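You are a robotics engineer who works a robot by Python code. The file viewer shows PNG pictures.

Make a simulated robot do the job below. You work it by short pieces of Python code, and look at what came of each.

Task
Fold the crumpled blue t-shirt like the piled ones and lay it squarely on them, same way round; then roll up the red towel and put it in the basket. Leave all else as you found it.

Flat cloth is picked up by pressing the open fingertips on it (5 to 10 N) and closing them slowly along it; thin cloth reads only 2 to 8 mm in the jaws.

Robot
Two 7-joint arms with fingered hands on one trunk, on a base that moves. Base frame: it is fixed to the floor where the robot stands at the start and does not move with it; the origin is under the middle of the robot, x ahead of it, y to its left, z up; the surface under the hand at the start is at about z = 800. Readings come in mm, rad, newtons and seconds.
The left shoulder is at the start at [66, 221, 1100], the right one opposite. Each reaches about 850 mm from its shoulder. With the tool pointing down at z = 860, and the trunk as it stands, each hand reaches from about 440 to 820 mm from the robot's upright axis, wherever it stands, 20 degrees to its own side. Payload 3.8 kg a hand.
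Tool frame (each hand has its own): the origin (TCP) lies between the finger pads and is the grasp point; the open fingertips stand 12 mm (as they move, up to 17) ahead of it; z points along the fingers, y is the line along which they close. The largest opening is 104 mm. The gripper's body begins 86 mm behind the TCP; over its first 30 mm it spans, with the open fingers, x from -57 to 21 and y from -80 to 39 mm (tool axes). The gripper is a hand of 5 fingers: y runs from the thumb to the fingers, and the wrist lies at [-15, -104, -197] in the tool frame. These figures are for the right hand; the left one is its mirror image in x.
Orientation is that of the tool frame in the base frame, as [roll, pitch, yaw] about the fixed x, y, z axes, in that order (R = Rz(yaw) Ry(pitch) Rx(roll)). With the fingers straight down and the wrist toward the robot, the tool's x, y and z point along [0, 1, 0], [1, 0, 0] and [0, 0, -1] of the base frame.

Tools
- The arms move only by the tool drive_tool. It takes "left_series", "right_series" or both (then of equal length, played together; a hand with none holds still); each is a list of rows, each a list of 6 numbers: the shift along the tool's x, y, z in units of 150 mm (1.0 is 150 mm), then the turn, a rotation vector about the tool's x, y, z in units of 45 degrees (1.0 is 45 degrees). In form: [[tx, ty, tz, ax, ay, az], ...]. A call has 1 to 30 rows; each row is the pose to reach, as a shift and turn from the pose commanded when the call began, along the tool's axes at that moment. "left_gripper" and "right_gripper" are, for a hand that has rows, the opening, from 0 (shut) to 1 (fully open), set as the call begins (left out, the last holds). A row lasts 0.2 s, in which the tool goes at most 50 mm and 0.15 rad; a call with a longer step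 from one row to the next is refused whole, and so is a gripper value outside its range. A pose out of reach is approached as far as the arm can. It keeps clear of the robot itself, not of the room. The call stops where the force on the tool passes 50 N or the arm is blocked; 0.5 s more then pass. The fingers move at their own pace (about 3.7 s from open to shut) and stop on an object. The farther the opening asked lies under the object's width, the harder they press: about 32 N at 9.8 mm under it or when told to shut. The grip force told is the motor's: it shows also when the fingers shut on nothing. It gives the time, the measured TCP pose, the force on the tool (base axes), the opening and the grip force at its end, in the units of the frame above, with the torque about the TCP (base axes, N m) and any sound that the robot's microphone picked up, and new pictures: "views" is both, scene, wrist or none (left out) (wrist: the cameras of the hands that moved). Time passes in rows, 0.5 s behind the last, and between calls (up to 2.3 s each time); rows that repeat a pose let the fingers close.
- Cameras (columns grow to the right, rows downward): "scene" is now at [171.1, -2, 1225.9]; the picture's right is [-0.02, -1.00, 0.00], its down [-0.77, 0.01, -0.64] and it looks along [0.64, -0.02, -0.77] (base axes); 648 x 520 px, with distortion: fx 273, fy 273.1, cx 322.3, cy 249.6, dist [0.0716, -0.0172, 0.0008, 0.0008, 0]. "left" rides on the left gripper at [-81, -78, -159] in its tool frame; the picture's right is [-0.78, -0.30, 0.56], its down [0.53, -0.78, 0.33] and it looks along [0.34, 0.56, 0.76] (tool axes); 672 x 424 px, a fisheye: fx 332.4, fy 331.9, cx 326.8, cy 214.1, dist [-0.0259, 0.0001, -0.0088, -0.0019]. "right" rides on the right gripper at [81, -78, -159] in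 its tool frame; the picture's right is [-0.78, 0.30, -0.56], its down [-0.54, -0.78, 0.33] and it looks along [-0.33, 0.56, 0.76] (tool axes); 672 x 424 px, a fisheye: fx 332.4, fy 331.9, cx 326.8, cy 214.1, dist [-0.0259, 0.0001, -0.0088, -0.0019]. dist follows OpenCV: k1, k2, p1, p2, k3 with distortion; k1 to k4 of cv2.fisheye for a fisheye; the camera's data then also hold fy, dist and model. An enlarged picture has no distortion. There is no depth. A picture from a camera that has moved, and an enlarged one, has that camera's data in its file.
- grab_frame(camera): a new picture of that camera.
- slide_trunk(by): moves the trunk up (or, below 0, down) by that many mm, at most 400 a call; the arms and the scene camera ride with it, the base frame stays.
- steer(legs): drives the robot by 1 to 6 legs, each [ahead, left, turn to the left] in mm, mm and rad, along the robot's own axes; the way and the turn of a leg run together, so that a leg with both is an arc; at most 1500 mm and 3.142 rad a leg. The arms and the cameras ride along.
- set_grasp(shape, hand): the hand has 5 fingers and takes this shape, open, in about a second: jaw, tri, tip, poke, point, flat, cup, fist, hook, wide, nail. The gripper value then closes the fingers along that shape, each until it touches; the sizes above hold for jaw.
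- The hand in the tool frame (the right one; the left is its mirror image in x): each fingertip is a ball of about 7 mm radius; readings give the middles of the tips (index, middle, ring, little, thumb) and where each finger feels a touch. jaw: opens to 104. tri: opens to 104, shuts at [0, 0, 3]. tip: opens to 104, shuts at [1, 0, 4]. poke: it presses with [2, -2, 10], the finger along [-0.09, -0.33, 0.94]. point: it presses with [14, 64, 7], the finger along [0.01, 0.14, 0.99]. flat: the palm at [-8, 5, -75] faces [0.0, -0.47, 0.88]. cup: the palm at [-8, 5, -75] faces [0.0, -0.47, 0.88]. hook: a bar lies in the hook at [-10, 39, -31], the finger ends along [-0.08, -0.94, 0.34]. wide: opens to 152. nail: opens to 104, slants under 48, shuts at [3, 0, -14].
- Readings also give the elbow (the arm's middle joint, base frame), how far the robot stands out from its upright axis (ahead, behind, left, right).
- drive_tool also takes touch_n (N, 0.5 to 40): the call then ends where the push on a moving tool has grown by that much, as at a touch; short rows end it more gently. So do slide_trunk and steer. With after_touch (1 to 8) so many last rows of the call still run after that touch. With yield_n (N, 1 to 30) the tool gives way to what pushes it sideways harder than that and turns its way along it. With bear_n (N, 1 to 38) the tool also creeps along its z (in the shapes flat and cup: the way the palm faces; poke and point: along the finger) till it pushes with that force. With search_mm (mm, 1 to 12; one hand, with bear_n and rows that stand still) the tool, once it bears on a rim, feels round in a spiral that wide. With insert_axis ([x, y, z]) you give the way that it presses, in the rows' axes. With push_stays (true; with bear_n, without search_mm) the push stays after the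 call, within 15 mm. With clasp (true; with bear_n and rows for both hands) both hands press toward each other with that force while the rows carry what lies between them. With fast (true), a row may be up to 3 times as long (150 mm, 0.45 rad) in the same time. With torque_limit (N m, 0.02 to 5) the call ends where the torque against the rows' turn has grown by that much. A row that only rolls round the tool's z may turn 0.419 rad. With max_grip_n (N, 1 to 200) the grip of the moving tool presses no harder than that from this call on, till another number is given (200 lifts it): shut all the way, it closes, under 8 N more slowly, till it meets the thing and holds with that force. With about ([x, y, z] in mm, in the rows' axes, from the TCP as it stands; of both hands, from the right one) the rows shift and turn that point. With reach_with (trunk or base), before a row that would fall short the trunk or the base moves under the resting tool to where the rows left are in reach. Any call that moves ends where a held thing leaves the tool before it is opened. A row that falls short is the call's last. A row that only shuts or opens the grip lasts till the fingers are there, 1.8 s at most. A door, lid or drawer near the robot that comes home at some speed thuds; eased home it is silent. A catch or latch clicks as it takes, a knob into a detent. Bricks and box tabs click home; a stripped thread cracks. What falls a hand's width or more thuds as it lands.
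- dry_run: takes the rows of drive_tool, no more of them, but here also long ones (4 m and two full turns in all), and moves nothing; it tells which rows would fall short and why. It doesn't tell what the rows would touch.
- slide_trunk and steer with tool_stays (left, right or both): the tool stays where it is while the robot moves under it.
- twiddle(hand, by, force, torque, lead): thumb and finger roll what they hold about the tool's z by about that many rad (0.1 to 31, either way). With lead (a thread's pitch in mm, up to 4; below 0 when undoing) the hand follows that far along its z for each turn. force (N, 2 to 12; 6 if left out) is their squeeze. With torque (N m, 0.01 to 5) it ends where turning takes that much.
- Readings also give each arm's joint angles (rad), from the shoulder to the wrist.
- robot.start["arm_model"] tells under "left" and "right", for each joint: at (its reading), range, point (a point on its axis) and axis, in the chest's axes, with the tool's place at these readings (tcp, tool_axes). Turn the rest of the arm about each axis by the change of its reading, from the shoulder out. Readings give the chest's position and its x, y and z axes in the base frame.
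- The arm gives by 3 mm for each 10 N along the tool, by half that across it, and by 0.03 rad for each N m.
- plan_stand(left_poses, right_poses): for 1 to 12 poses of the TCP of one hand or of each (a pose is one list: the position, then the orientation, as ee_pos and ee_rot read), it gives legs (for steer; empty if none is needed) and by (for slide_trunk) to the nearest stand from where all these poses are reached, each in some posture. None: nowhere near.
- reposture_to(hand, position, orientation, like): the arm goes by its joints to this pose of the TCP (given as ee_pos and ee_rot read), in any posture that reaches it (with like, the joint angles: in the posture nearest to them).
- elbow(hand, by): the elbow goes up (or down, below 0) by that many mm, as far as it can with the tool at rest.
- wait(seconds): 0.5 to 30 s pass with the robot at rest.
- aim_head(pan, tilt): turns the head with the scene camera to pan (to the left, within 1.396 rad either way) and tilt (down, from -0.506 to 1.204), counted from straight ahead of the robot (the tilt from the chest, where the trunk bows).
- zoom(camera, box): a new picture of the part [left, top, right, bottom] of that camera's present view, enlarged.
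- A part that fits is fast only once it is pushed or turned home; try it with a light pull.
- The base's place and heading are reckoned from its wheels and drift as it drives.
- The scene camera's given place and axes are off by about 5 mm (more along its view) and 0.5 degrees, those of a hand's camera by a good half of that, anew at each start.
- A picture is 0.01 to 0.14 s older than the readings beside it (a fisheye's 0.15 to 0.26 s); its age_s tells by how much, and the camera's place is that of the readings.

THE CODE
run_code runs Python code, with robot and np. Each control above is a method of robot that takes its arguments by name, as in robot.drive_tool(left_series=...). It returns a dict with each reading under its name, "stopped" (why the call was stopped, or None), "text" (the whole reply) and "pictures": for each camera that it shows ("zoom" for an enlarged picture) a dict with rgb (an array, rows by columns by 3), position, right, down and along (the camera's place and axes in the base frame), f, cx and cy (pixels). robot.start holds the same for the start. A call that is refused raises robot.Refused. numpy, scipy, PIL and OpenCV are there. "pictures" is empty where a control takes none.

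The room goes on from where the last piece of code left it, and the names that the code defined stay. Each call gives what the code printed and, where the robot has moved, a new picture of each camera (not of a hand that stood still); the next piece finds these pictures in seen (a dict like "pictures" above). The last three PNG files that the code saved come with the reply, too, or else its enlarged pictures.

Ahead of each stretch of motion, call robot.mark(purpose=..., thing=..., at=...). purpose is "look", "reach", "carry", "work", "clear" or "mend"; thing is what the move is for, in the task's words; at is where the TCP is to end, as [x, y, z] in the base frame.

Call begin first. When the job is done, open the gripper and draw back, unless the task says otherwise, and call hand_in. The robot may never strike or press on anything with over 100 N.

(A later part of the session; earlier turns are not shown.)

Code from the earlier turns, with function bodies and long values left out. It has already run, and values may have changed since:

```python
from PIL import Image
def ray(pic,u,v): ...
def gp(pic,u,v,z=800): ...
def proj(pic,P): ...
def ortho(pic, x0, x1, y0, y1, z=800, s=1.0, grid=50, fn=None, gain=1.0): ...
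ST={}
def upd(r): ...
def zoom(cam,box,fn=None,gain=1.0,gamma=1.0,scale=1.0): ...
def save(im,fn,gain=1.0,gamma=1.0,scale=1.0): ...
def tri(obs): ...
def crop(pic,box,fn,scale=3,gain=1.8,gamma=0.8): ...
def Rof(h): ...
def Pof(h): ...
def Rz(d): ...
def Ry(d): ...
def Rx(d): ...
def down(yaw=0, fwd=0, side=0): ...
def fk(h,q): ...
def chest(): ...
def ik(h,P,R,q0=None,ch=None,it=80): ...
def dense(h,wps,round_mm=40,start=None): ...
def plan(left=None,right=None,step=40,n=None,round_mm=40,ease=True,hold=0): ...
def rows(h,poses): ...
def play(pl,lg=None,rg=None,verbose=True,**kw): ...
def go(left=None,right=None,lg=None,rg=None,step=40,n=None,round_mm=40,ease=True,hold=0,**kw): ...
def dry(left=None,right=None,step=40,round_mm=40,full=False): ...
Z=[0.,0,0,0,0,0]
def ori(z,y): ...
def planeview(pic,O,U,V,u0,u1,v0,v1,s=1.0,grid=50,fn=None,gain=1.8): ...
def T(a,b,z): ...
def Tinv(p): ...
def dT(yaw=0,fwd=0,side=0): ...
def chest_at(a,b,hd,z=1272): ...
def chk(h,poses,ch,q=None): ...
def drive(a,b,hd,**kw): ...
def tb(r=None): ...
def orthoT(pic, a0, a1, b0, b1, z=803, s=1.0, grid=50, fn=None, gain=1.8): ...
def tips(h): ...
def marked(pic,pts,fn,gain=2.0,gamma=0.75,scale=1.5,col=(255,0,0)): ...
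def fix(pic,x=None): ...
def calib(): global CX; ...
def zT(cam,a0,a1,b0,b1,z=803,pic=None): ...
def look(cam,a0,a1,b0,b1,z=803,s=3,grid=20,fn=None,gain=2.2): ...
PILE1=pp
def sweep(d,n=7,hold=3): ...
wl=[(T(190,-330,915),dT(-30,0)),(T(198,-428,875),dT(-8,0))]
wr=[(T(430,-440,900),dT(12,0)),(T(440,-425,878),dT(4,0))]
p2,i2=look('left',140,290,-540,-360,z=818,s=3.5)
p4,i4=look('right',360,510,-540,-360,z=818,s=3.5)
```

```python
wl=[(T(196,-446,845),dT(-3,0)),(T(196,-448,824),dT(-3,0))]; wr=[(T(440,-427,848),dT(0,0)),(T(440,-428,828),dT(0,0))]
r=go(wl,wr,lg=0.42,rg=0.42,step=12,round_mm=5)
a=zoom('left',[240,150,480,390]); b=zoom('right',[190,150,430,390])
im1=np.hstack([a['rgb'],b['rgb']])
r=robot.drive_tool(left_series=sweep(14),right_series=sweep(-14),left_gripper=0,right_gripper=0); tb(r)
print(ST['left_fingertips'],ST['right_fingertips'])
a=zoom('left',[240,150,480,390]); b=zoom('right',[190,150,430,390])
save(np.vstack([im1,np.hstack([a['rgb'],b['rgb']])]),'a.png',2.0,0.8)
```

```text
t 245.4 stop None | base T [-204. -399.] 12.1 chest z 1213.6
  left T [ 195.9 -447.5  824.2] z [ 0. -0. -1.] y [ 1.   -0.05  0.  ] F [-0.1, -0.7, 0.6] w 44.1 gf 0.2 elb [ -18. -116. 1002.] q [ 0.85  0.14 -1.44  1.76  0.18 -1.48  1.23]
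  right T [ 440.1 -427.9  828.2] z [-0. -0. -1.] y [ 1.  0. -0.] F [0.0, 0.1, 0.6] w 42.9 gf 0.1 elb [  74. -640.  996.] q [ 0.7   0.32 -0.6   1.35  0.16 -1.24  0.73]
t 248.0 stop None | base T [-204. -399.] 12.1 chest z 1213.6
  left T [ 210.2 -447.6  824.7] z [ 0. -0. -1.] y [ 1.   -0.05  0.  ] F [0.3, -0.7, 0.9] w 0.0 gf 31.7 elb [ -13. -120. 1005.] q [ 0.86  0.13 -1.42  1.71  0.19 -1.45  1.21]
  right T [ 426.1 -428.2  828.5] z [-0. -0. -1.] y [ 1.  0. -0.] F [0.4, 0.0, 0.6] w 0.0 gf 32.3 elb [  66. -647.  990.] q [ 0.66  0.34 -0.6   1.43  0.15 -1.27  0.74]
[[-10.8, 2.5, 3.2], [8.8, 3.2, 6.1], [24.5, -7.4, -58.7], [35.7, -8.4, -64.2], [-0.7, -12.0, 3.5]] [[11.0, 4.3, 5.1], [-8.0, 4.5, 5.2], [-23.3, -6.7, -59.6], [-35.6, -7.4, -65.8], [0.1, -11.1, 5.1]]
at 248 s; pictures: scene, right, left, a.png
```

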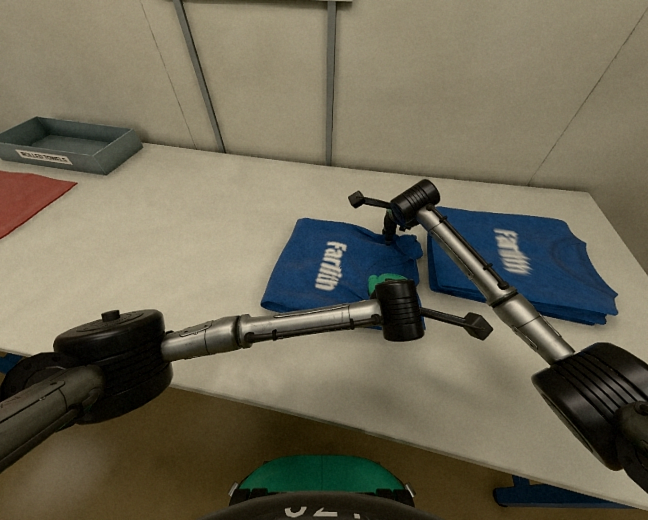

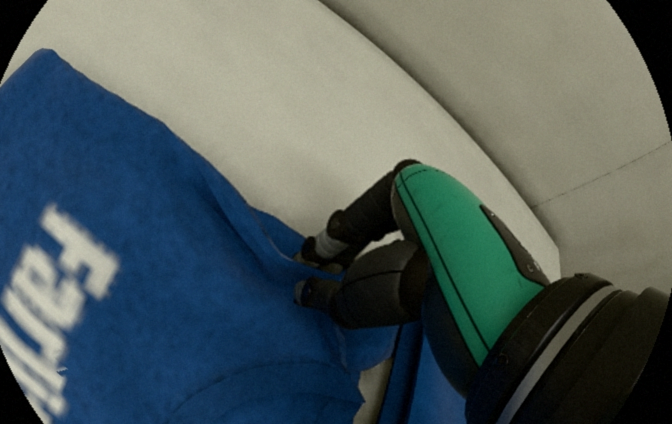

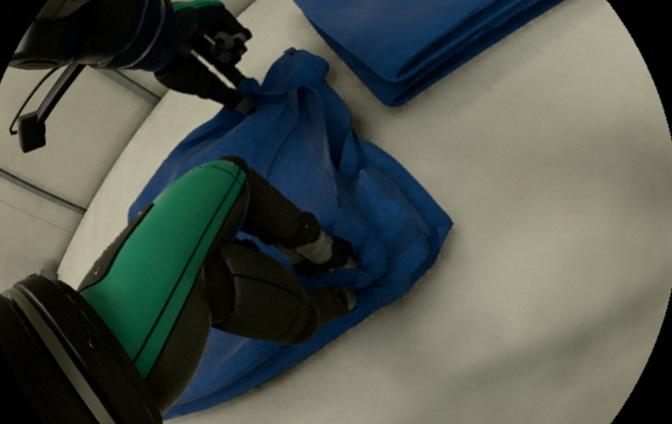

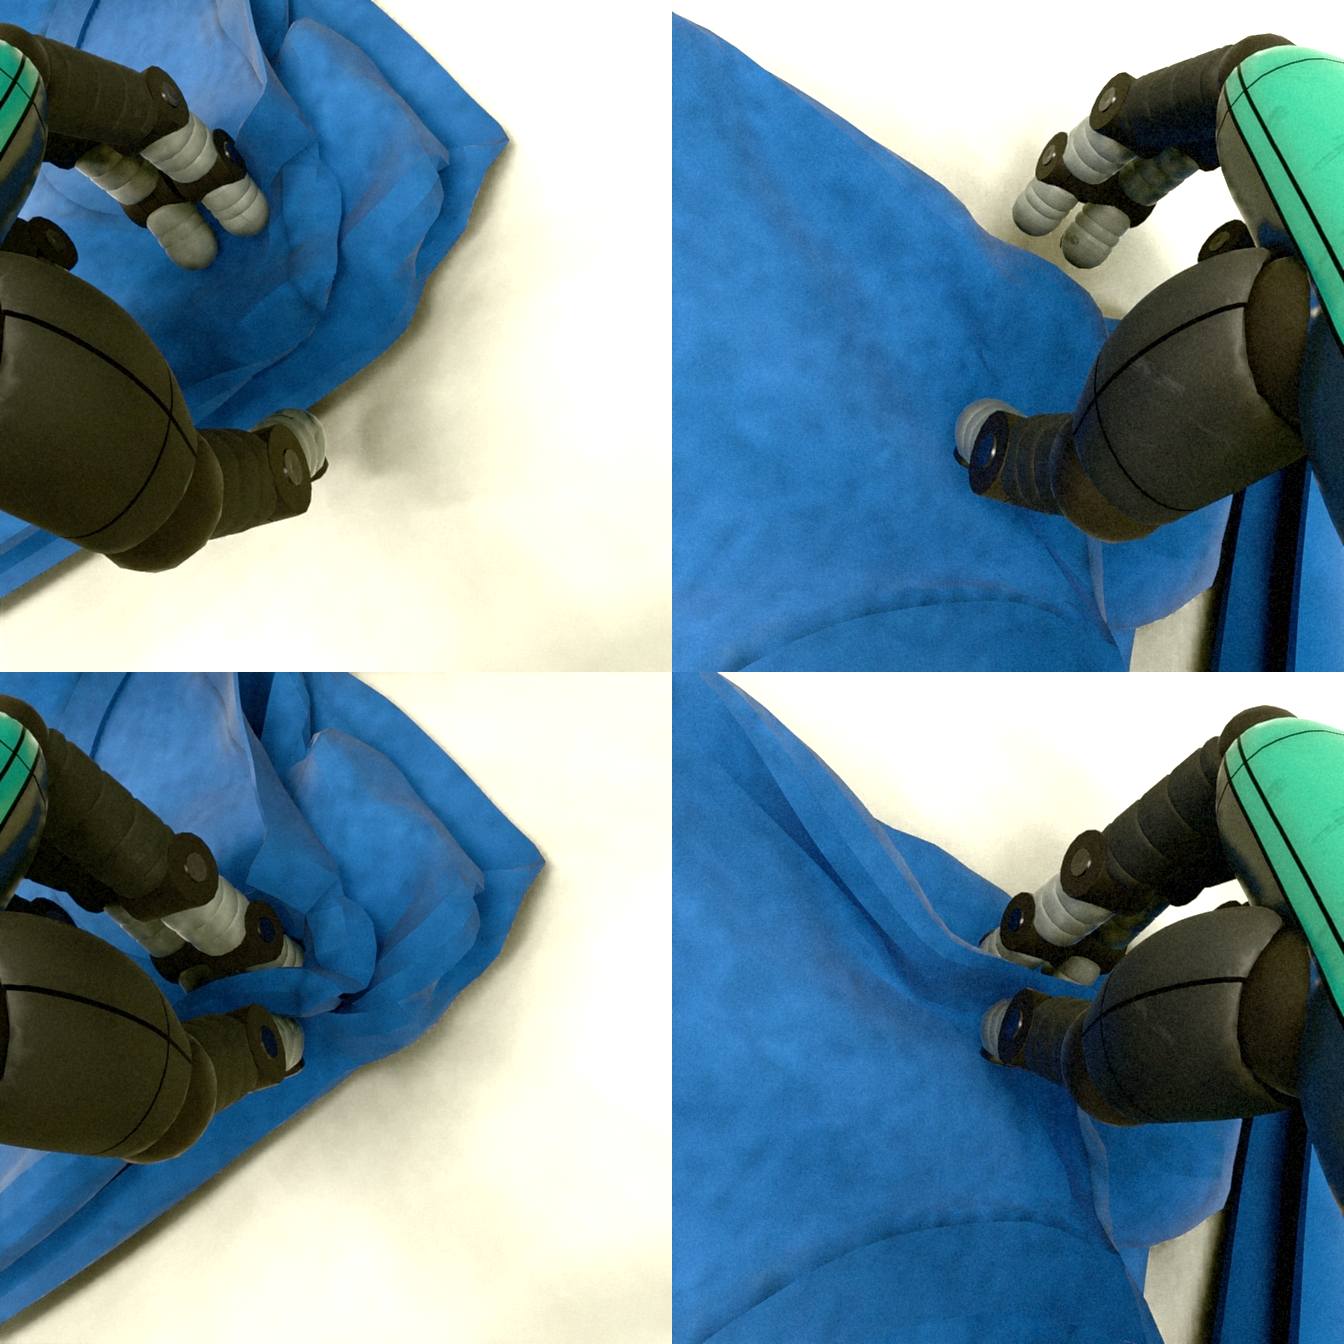

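```python
robot.mark(purpose="work", thing="blue t-shirt: even the shoulders with the hem", at=[float(v) for v in T(203,-482,830)])
wl=[(T(206,-445,880),dT(-3,0)),(T(203,-468,885),None),(T(203,-482,835),None)]; wr=[(T(426,-426,884),dT(0,0)),(T(425,-452,889),None),(T(425,-466,840),None)]
r=go(wl,wr,step=14,round_mm=15)
p2,i2=look('scene',130,520,-560,-130,z=820,s=2,grid=50,gain=2.0,fn='a.png')
a=zoom('left',[230,20,530,320]); b=zoom('right',[190,130,480,420])
save(np.hstack([a['rgb'],b['rgb']]),'b.png',2.0,0.8)
```

```text
t 251.1 stop None | base T [-204. -399.] 12.1 chest z 1213.5
  left T [ 202.6 -482.4  834. ] z [ 0. -0. -1.] y [ 1.   -0.05  0.  ] F [0.0, -0.4, 0.0] w 0.0 gf 31.7 elb [  -6. -151. 1006.] q [ 0.86  0.02 -1.44  1.66  0.18 -1.5   1.23]
  right T [ 424.2 -465.8  840.2] z [-0. -0. -1.] y [ 1.  0. -0.] F [0.0, 0.5, 0.4] w 0.0 gf 32.2 elb [  58. -675.  991.] q [ 0.62  0.43 -0.55  1.52  0.22 -1.29  0.7 ]
at 251 s; pictures: scene, right, left, a.png, b.png
```

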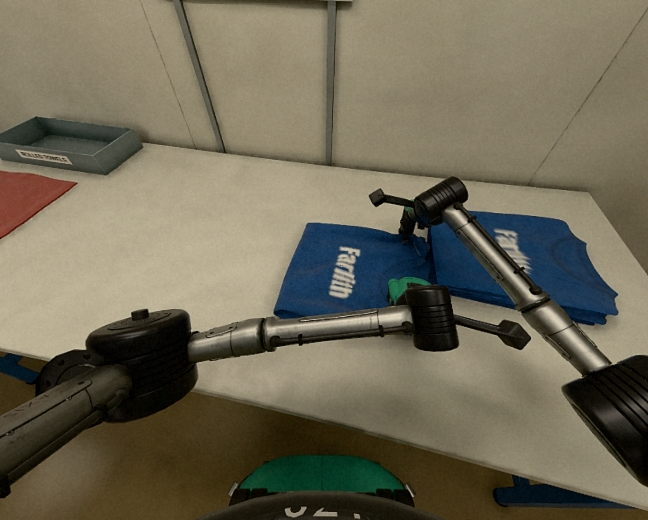

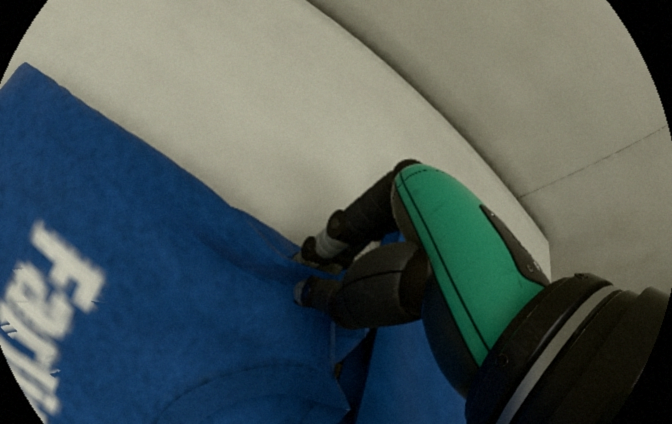

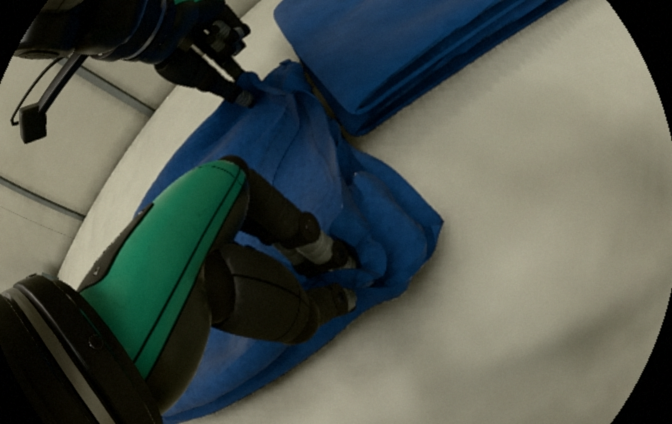

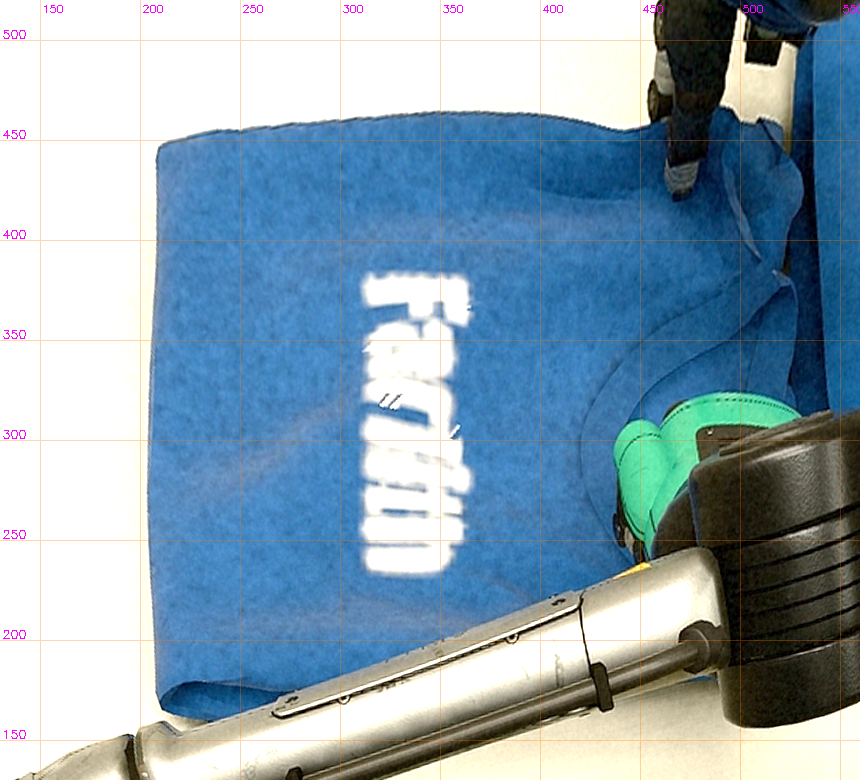

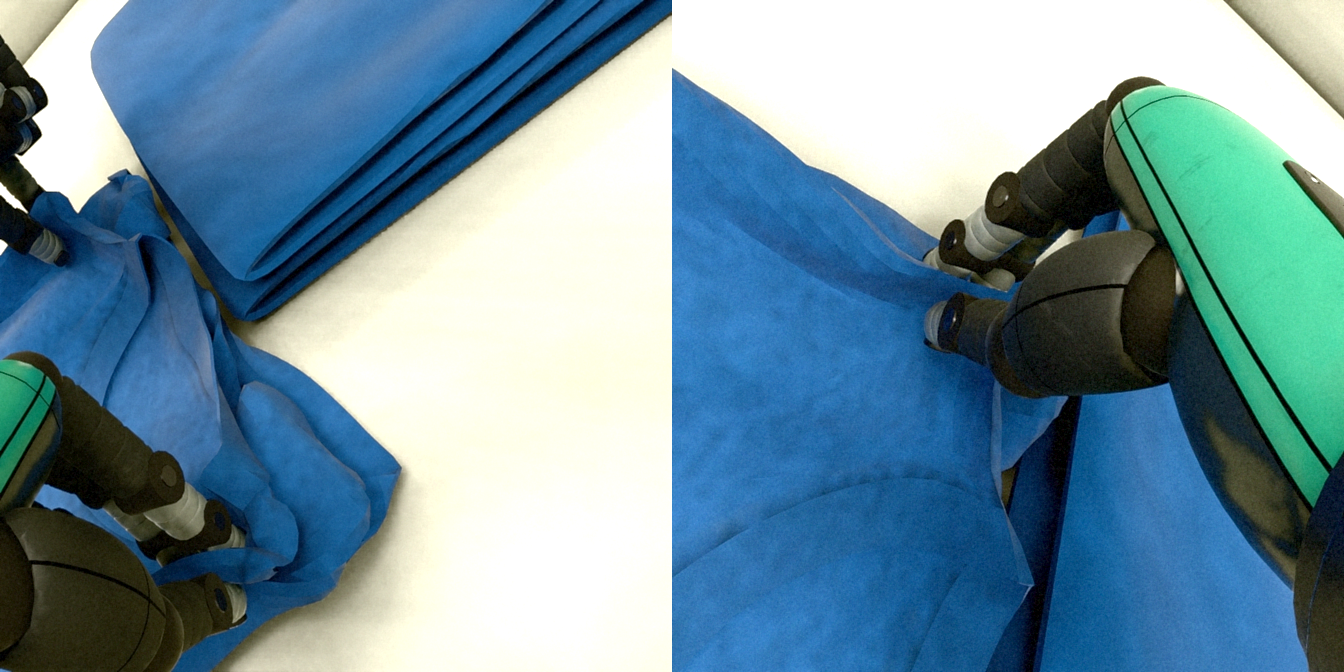

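```python
robot.mark(purpose="reach", thing="both halves of the folded blue t-shirt", at=[float(v) for v in T(195,-490,814)])
r=go([(T(200,-483,838),None),(T(197,-484,856),None)],[(T(427,-466,843),None),(T(429,-466,860),None)],lg=0.56,rg=0.56,n=10,ease=False)
p2,i2=look('left',140,290,-580,-400,z=815,s=3.5)
p4,i4=look('right',360,510,-580,-400,z=815,s=3.5)
Image.fromarray(np.hstack([i2,i4])).save('a.png')
save(p2['rgb'],'b.png',2.0,0.8,1.3); save(p4['rgb'],'c.png',2.0,0.8,1.3)
```

```text
t 253.6 stop None | base T [-204. -399.] 12.1 chest z 1213.4
  left T [ 197.6 -483.7  856.6] z [ 0. -0. -1.] y [ 1.   -0.05  0.  ] F [-0.1, -0.6, 0.0] w 58.1 gf 0.1 elb [-1.000e+00 -1.500e+02  1.012e+03] q [ 0.89  0.02 -1.42  1.71  0.2  -1.56  1.23]
  right T [ 428.6 -465.8  859.8] z [-0. -0. -1.] y [ 1.  0. -0.] F [0.3, -0.2, 0.2] w 58.5 gf 0.1 elb [  65. -674.  996.] q [ 0.65  0.43 -0.54  1.53  0.23 -1.33  0.69]
at 254 s; pictures: scene, right, left, a.png, b.png, c.png
```

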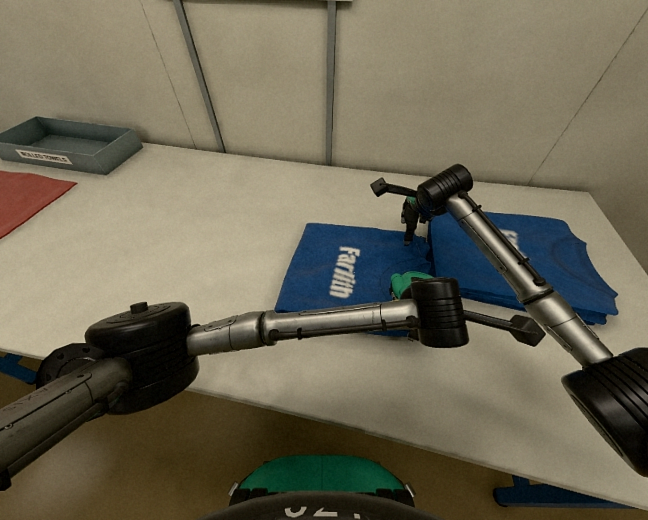

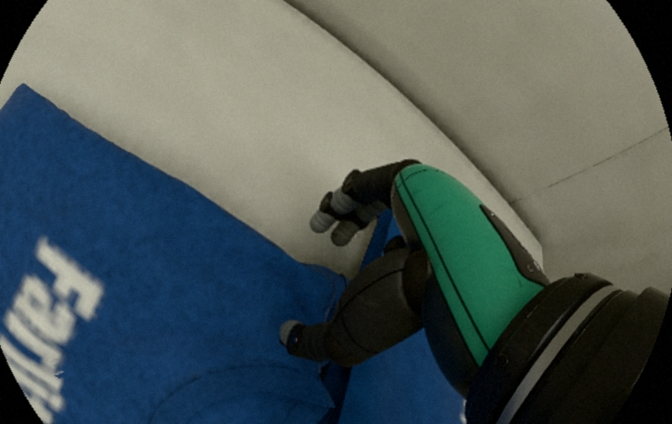

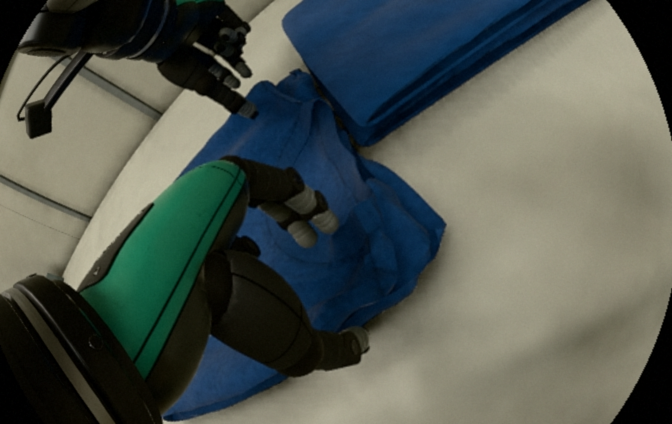

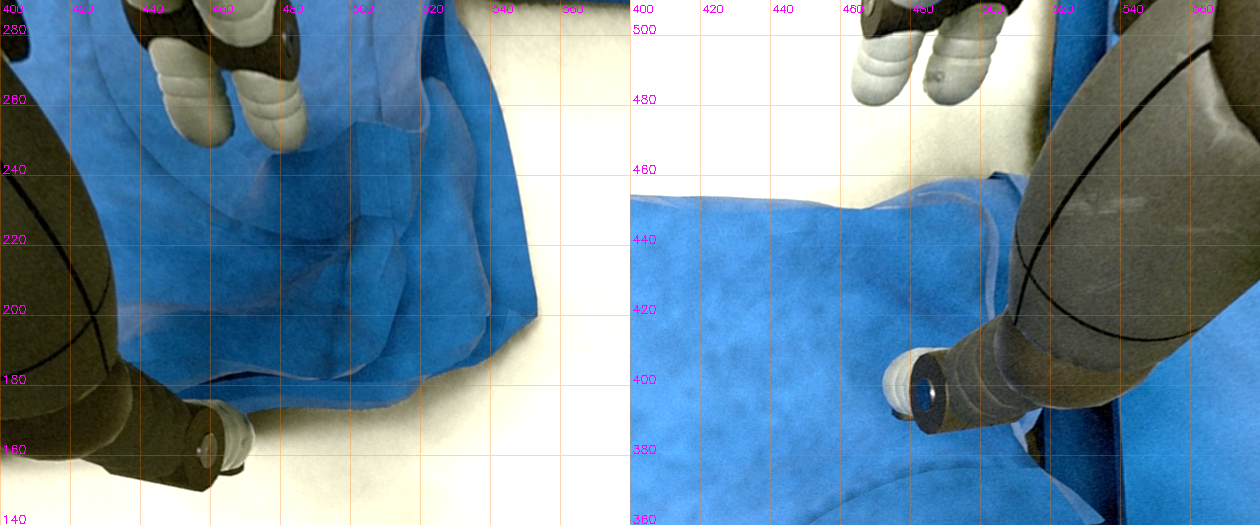

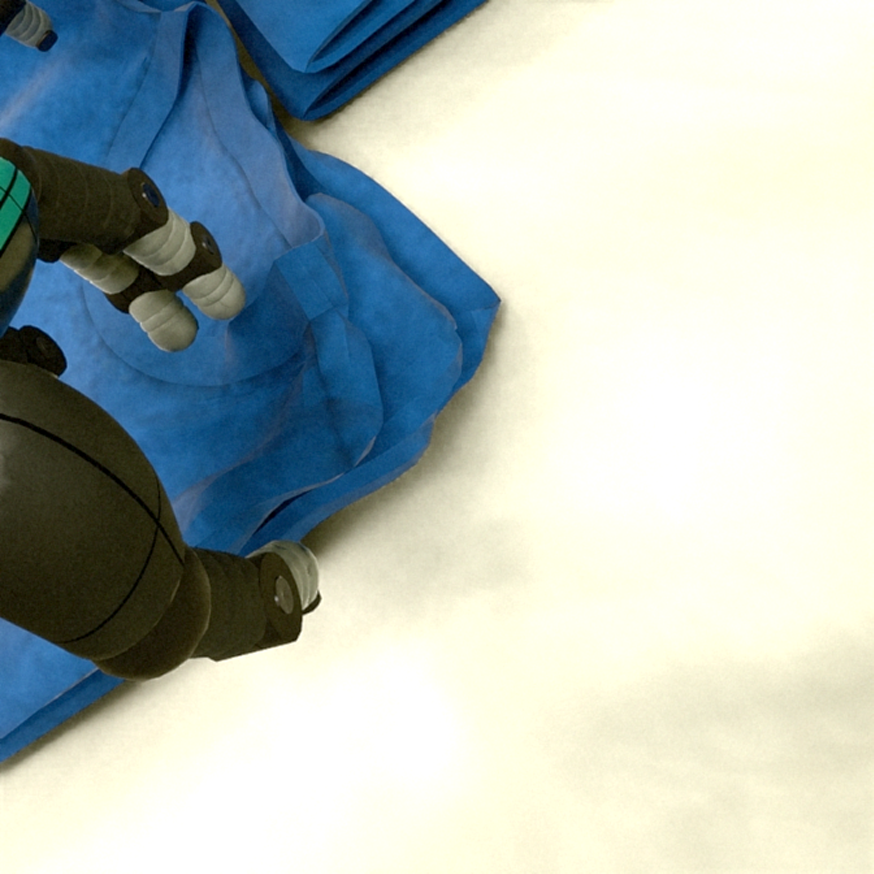

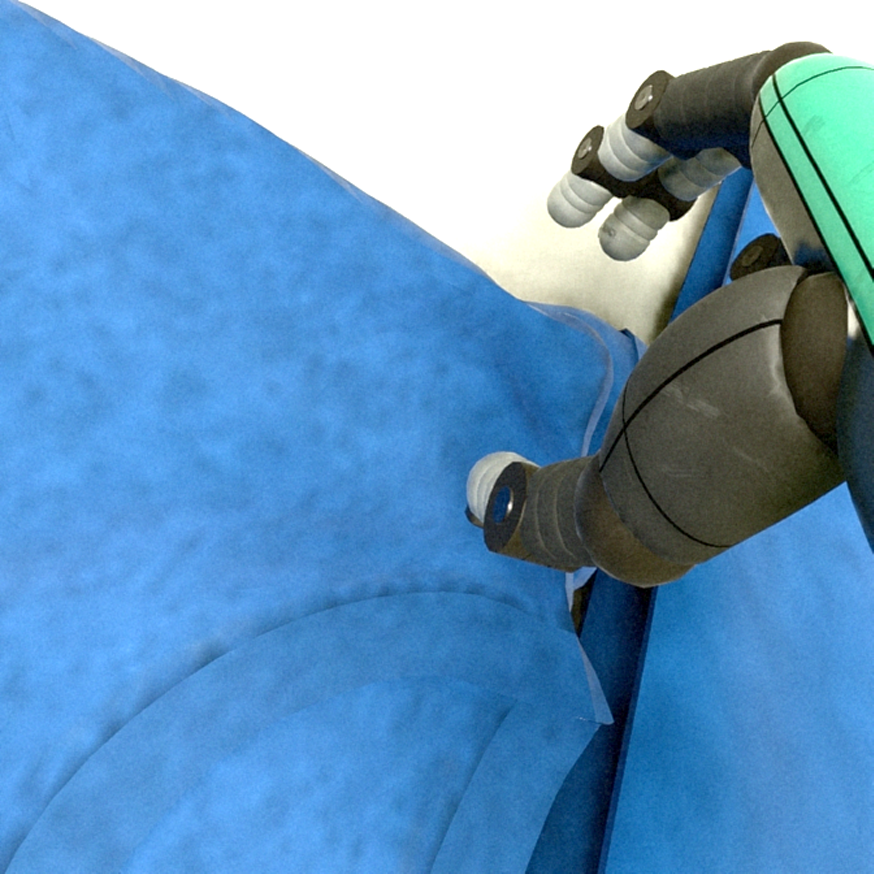

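```python
wl=[(T(197,-491,840),dT(-3,7)),(T(197,-492,826),dT(-3,8))]; wr=[(T(429,-473,840),dT(0,-7)),(T(429,-474,826),dT(0,-8))]
r=go(wl,wr,step=10,round_mm=5,verbose=False)
r=robot.drive_tool(left_series=[Z]*7,right_series=[Z]*7,bear_n=6); tb(r)
a=zoom('left',[240,150,480,390]); b=zoom('right',[190,150,430,390])
im1=np.hstack([a['rgb'],b['rgb']])
save(im1,'a.png',2.0,0.8)
```

```text
t 257.6 stop None | base T [-204. -399.] 12.1 chest z 1213.2
  left T [ 197.8 -493.3  817.2] z [ 0.14 -0.01 -0.99] y [ 0.99 -0.05  0.14] F [-1.1, 0.1, 6.6] w 58.9 gf 0.0 elb [ -15. -153.  997.] q [ 0.83  0.02 -1.54  1.65 -0.01 -1.45  1.35]
  right T [ 428.3 -474.3  814.7] z [-0.13  0.   -0.99] y [ 0.99 -0.01 -0.13] F [0.3, -0.6, 5.2] w 57.8 gf 0.1 elb [  71. -660.  997.] q [ 0.68  0.38 -0.53  1.34  0.3  -1.3   0.62]
   | left_touch: [-, -, -, -, [-2.4, -42.4, 11.9]]
   | right_touch: [[13.6, 38.4, 11.6], [-13.5, 35.8, 12.5], -, -, -]
at 258 s; pictures: scene, right, left, a.png
```

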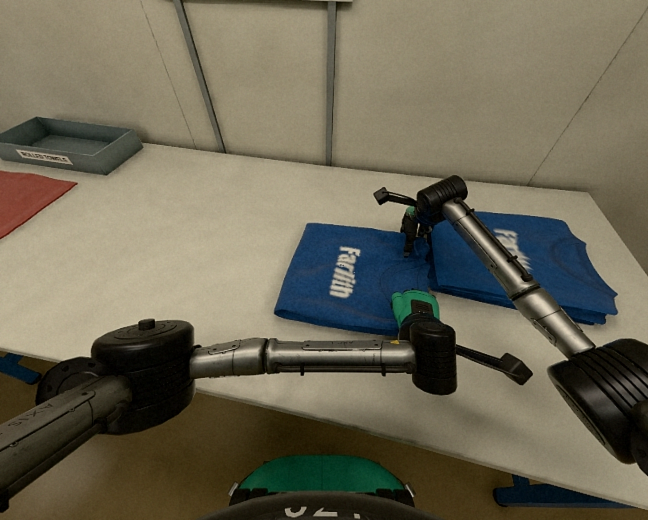

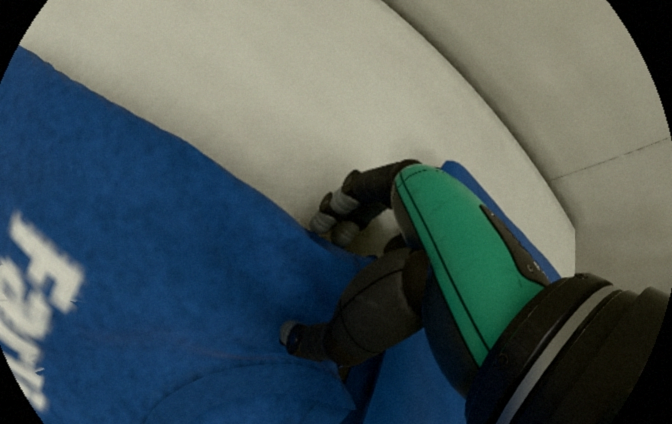

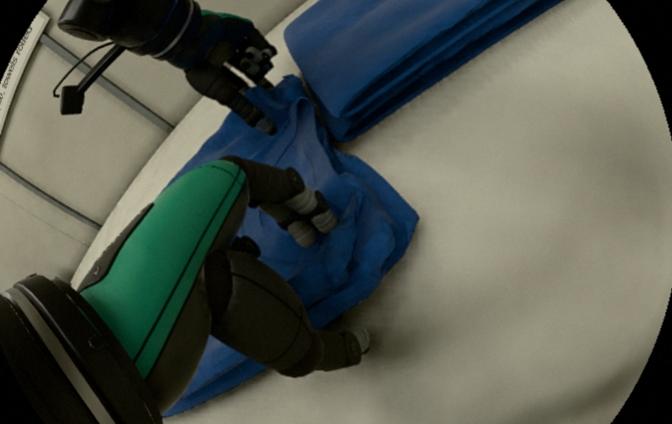

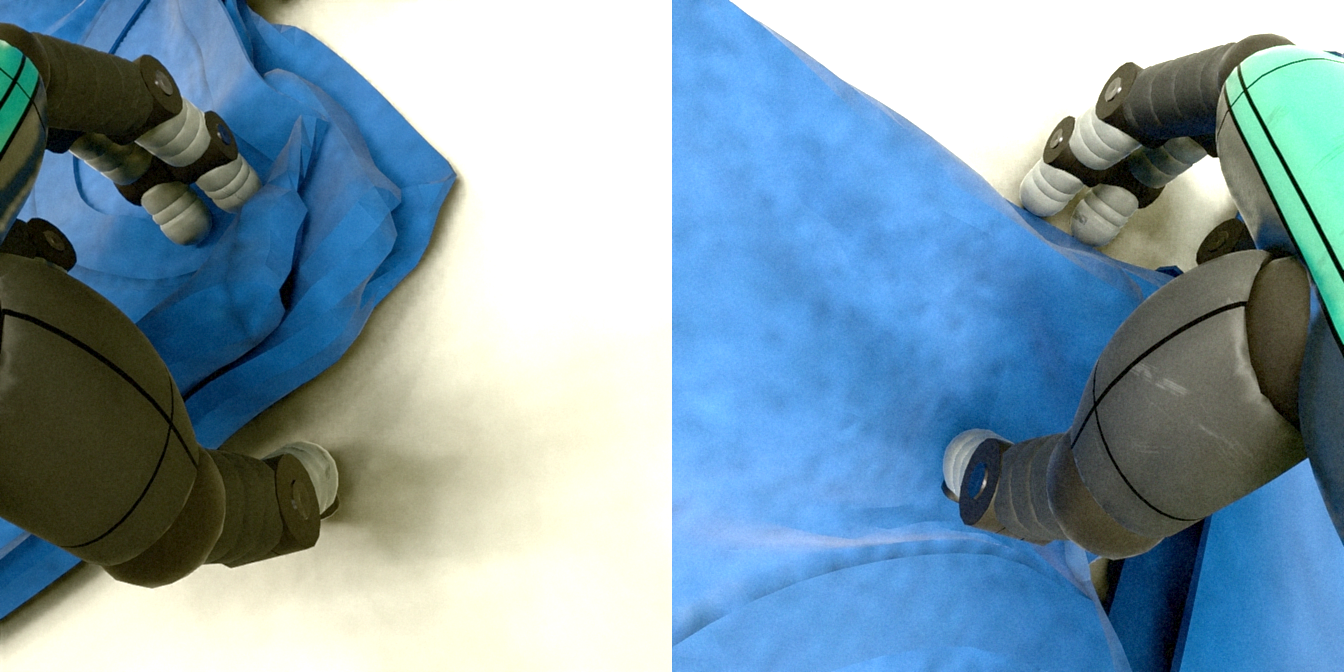

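```python
L=Tinv(Pof('left')); Rr=Tinv(Pof('right'))
r=go([(T(L[0]+14,L[1],L[2]-4),None)],[(T(Rr[0]-19,Rr[1],Rr[2]-4),None)],lg=0,rg=0,n=10,ease=False,hold=3,round_mm=0,bear_n=7)
print(ST['left_fingertips'],ST['right_fingertips'])
a=zoom('left',[240,150,480,390]); b=zoom('right',[190,150,430,390])
save(np.hstack([a['rgb'],b['rgb']]),'a.png',2.0,0.8)
```

```text
t 260.7 stop None | base T [-204. -399.] 12.1 chest z 1213.2
  left T [ 210.6 -493.2  816.3] z [ 0.15 -0.01 -0.99] y [ 0.99 -0.05  0.15] F [-1.5, -0.9, 6.5] w 11.0 gf 10.1 elb [ -13. -156. 1000.] q [ 0.84  0.01 -1.52  1.61 -0.01 -1.42  1.34]
  right T [ 409.3 -473.5  812.6] z [-0.14  0.   -0.99] y [ 0.99 -0.01 -0.14] F [0.4, 0.7, 7.4] w 0.4 gf 32.3 elb [  59. -668.  990.] q [ 0.63  0.4  -0.53  1.43  0.29 -1.33  0.65]
[[-8.3, 15.1, 4.0], [8.9, 16.9, 2.4], [25.6, -7.5, -55.4], [37.4, -8.6, -62.4], [1.6, -11.0, 2.8]] [[7.8, 0.0, 3.2], [-7.4, 0.3, 4.0], [-25.9, -6.6, -56.6], [-36.3, -8.3, -62.8], [0.5, -21.3, 4.4]]
at 262 s; pictures: scene, right, left, a.png
```

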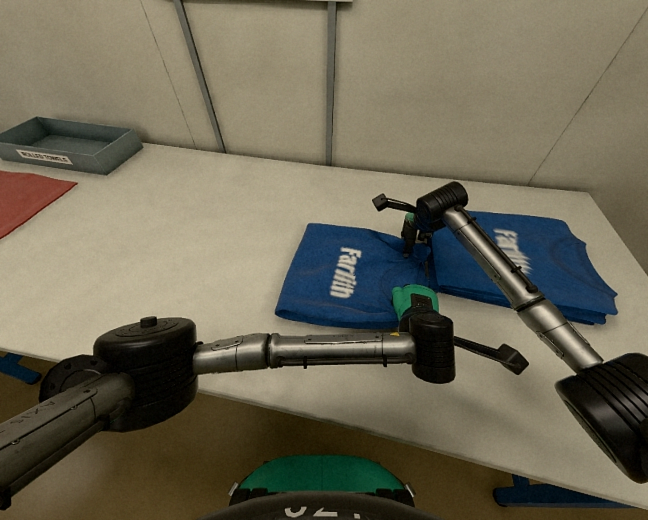

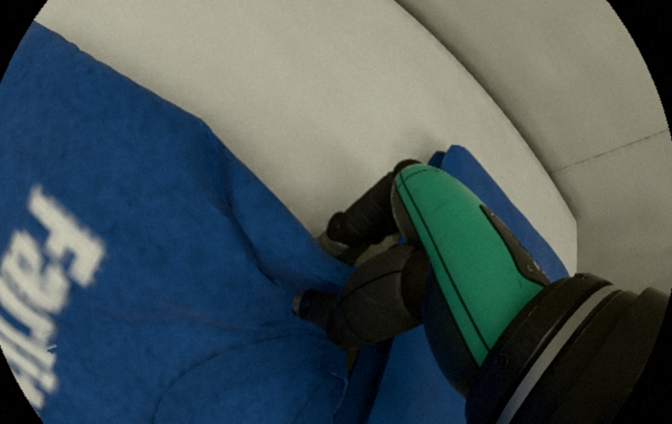

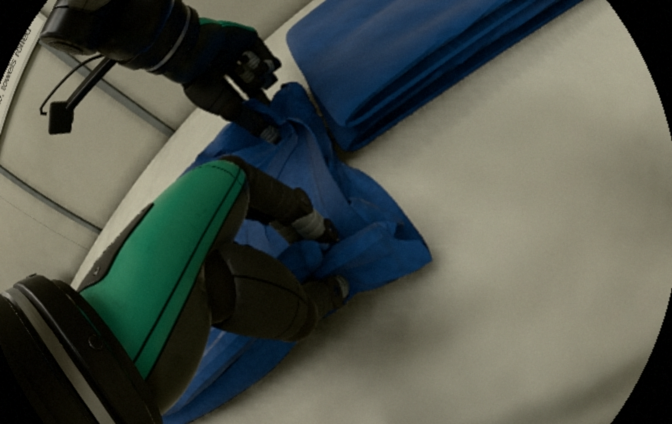

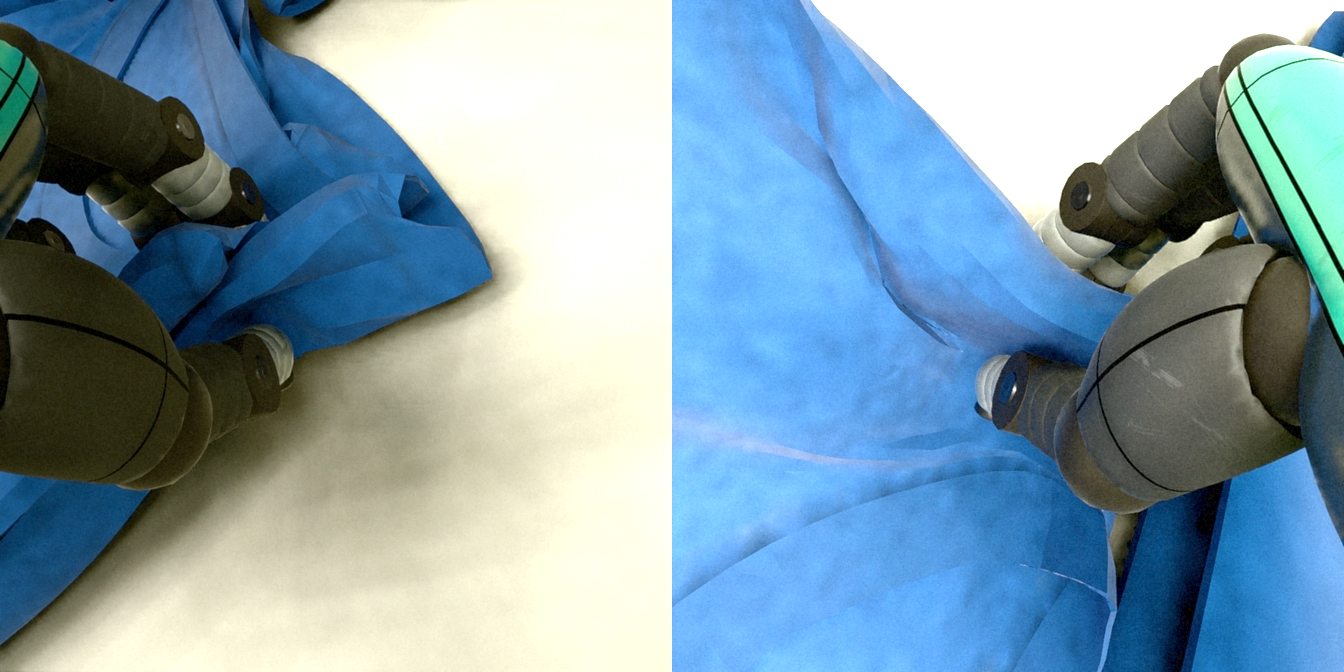

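```python
robot.mark(purpose="carry", thing="folded blue t-shirt", at=[float(v) for v in T(328,-820,860)])
wl=[(T(209,-487,840),dT(-3,6)),(T(206,-478,895),dT(-3,3))]; wr=[(T(411,-468,838),dT(0,-6)),(T(414,-459,892),dT(0,-3))]
r=go(wl,wr,step=12,round_mm=10)
print(ST['left_fingertips'],ST['right_fingertips'])
a=zoom('left',[180,40,560,420]); b=zoom('right',[110,40,490,420])
save(np.hstack([a['rgb'],b['rgb']]),'a.png',2.0,0.8)
s=zoom('scene',[265,190,475,358],'b.png',2.2,0.8,1.6)
```

```text
t 265.0 stop None | base T [-204. -399.] 12.1 chest z 1213.4
  left T [ 208.  -477.3  891.5] z [ 0.04 -0.   -1.  ] y [ 1.   -0.05  0.04] F [1.3, -0.3, -0.5] w 8.4 gf 31.8 elb [   5. -147. 1020.] q [ 0.92  0.02 -1.38  1.76  0.2  -1.61  1.21]
  right T [ 412.8 -459.7  887.3] z [-0.06  0.   -1.  ] y [ 1.   -0.   -0.06] F [-1.6, -0.3, 0.0] w 0.0 gf 31.6 elb [  69. -670.  999.] q [ 0.68  0.41 -0.51  1.59  0.27 -1.46  0.67]
[[-6.9, 13.1, 3.7], [5.4, 13.1, 2.4], [25.4, -4.2, -65.0], [36.9, -4.9, -70.1], [-0.6, -5.1, 2.3]] [[9.5, 0.5, 4.3], [-7.7, 1.4, 5.2], [-25.4, -3.9, -64.8], [-37.1, -6.4, -70.1], [-0.3, -17.7, 2.7]]
at 265 s; pictures: scene, right, left, a.png, b.png
```

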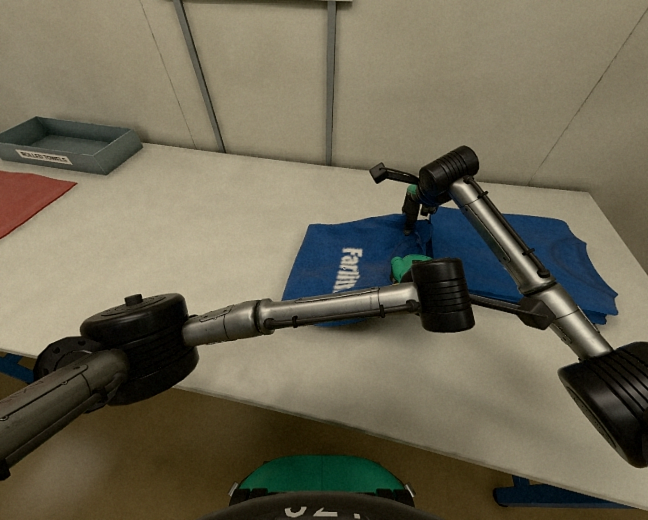

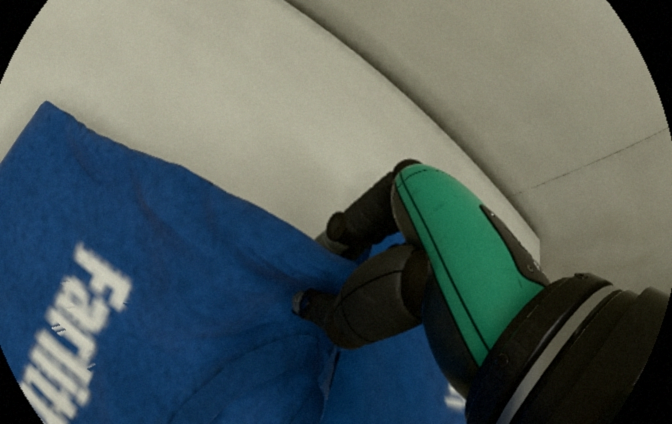

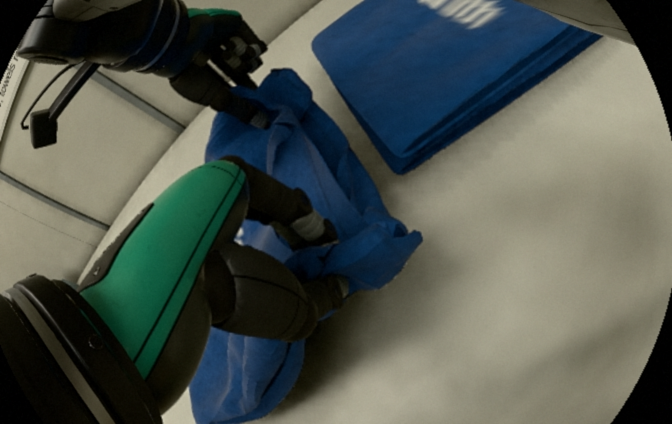

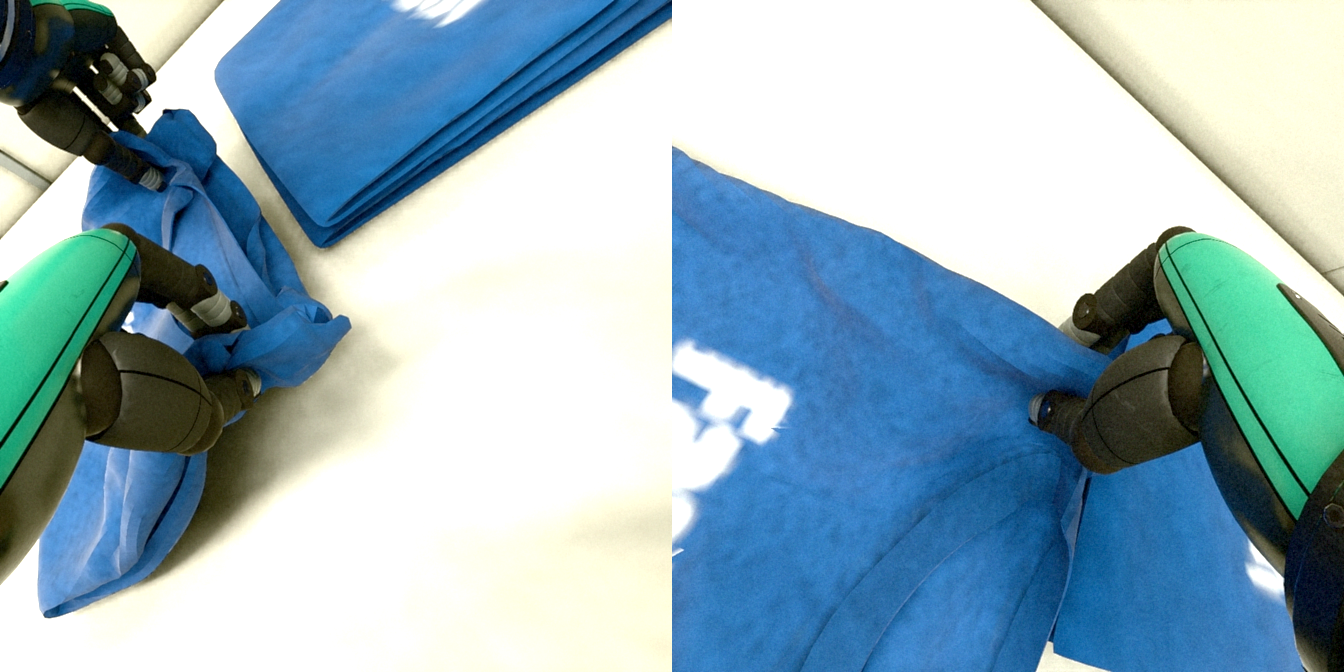

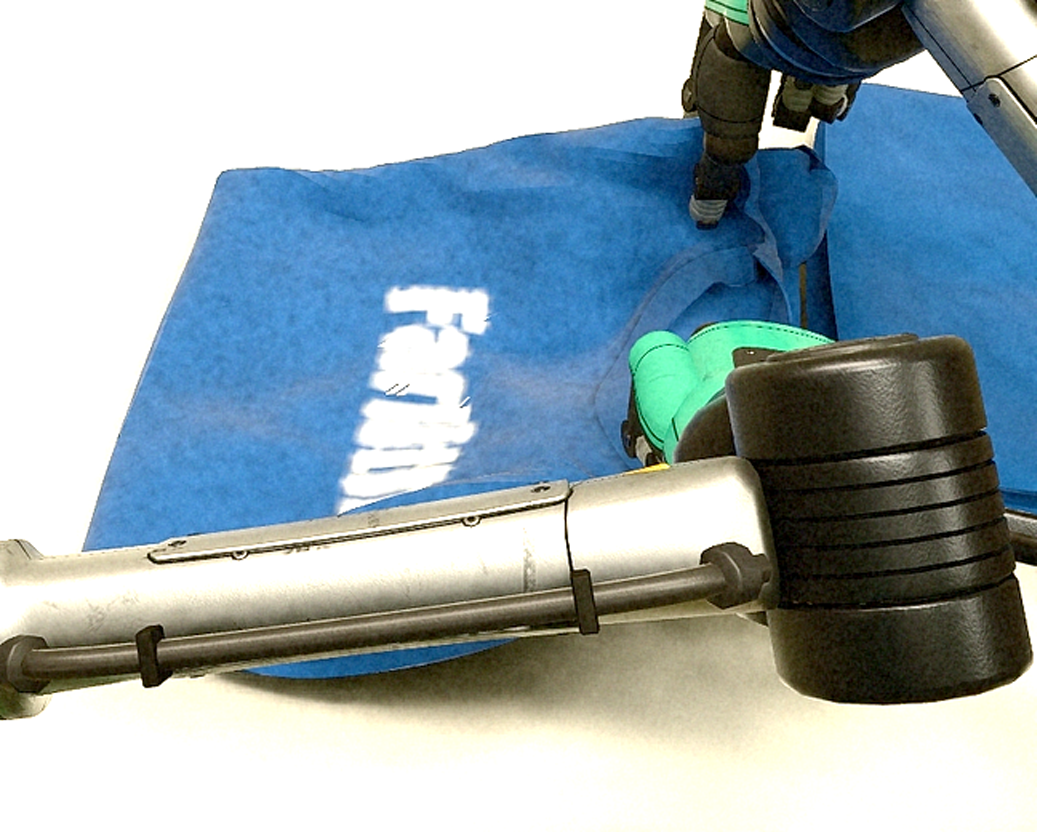

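```python
pL=a
print('pile near-left top corner',Tinv(tri([(pL,322,226),(fix(PILE1),290/1.6,600/1.6)])[0]))
for z in (830,835,840): print(z,Tinv(gp(pL,322,226,z)).round(),Tinv(gp(pL,217,75,z)).round(),Tinv(gp(pL,597,0,z)).round())
print('bottom',Tinv(gp(pL,325,247,802)).round(),Tinv(gp(pL,672,22,802)).round())
wl=[(T(250,-462,985),dT(-3,0)),(T(335,-470,1000),dT(-3,0))]; wr=[(T(451,-444,981),dT(0,0)),(T(536,-452,996),dT(0,4))]
r=dry(wl,wr,step=22)
if 'every row is in reach' in r['text']:
    r=go(wl,wr,step=22,round_mm=30)
p2,i2=look('scene',130,660,-920,-130,z=812,s=1.3,grid=50,gain=2.0,fn='a.png')
```

```text
pile near-left top corner [ 300.7641915  -545.55864131  826.8       ]
830 [ 297. -546.  830.] [ 558. -548.  830.] [ 308. -736.  830.]
835 [ 293. -546.  835.] [ 548. -548.  835.] [ 303. -732.  835.]
840 [ 289. -546.  840.] [ 537. -548.  840.] [ 299. -728.  840.]
bottom [ 302. -537.  802.] [ 286. -760.  802.]
dry 11 rows: every row is in reach
left fingertips at the last pose, as now bent (base frame): [[655.0, -858.0, 997.0], [655.0, -845.0, 998.0], [637.0, -826.0, 1065.0], [637.0, -814.0, 1070.0], [637.0, -851.0, 998.0]]
right fingertips at the last pose, as now bent (base frame): [[843.0, -812.0, 992.0], [844.0, -829.0, 991.0], [835.0, -847.0, 1061.0], [834.0, -859.0, 1066.0], [826.0, -822.0, 992.0]]
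t 268.0 stop None | base T [-204. -399.] 12.1 chest z 1212.9
  left T [ 334.9 -470.5  999.9] z [-0.  0. -1.] y [ 1.   -0.05 -0.  ] F [1.1, -0.5, -0.7] w 8.4 gf 32.2 elb [  71. -166. 1150.] q [ 1.42 -0.09 -1.35  1.32  0.71 -1.44  1.08]
  right T [ 536.5 -451.1  995.7] z [ 0.07 -0.   -1.  ] y [1.   0.   0.07] F [-1.2, 0.1, -0.2] w 0.0 gf 31.5 elb [ 142. -613. 1083.] q [ 1.1   0.27 -0.51  1.11  0.26 -1.34  0.51]
at 268 s; pictures: scene, right, left, a.png
```

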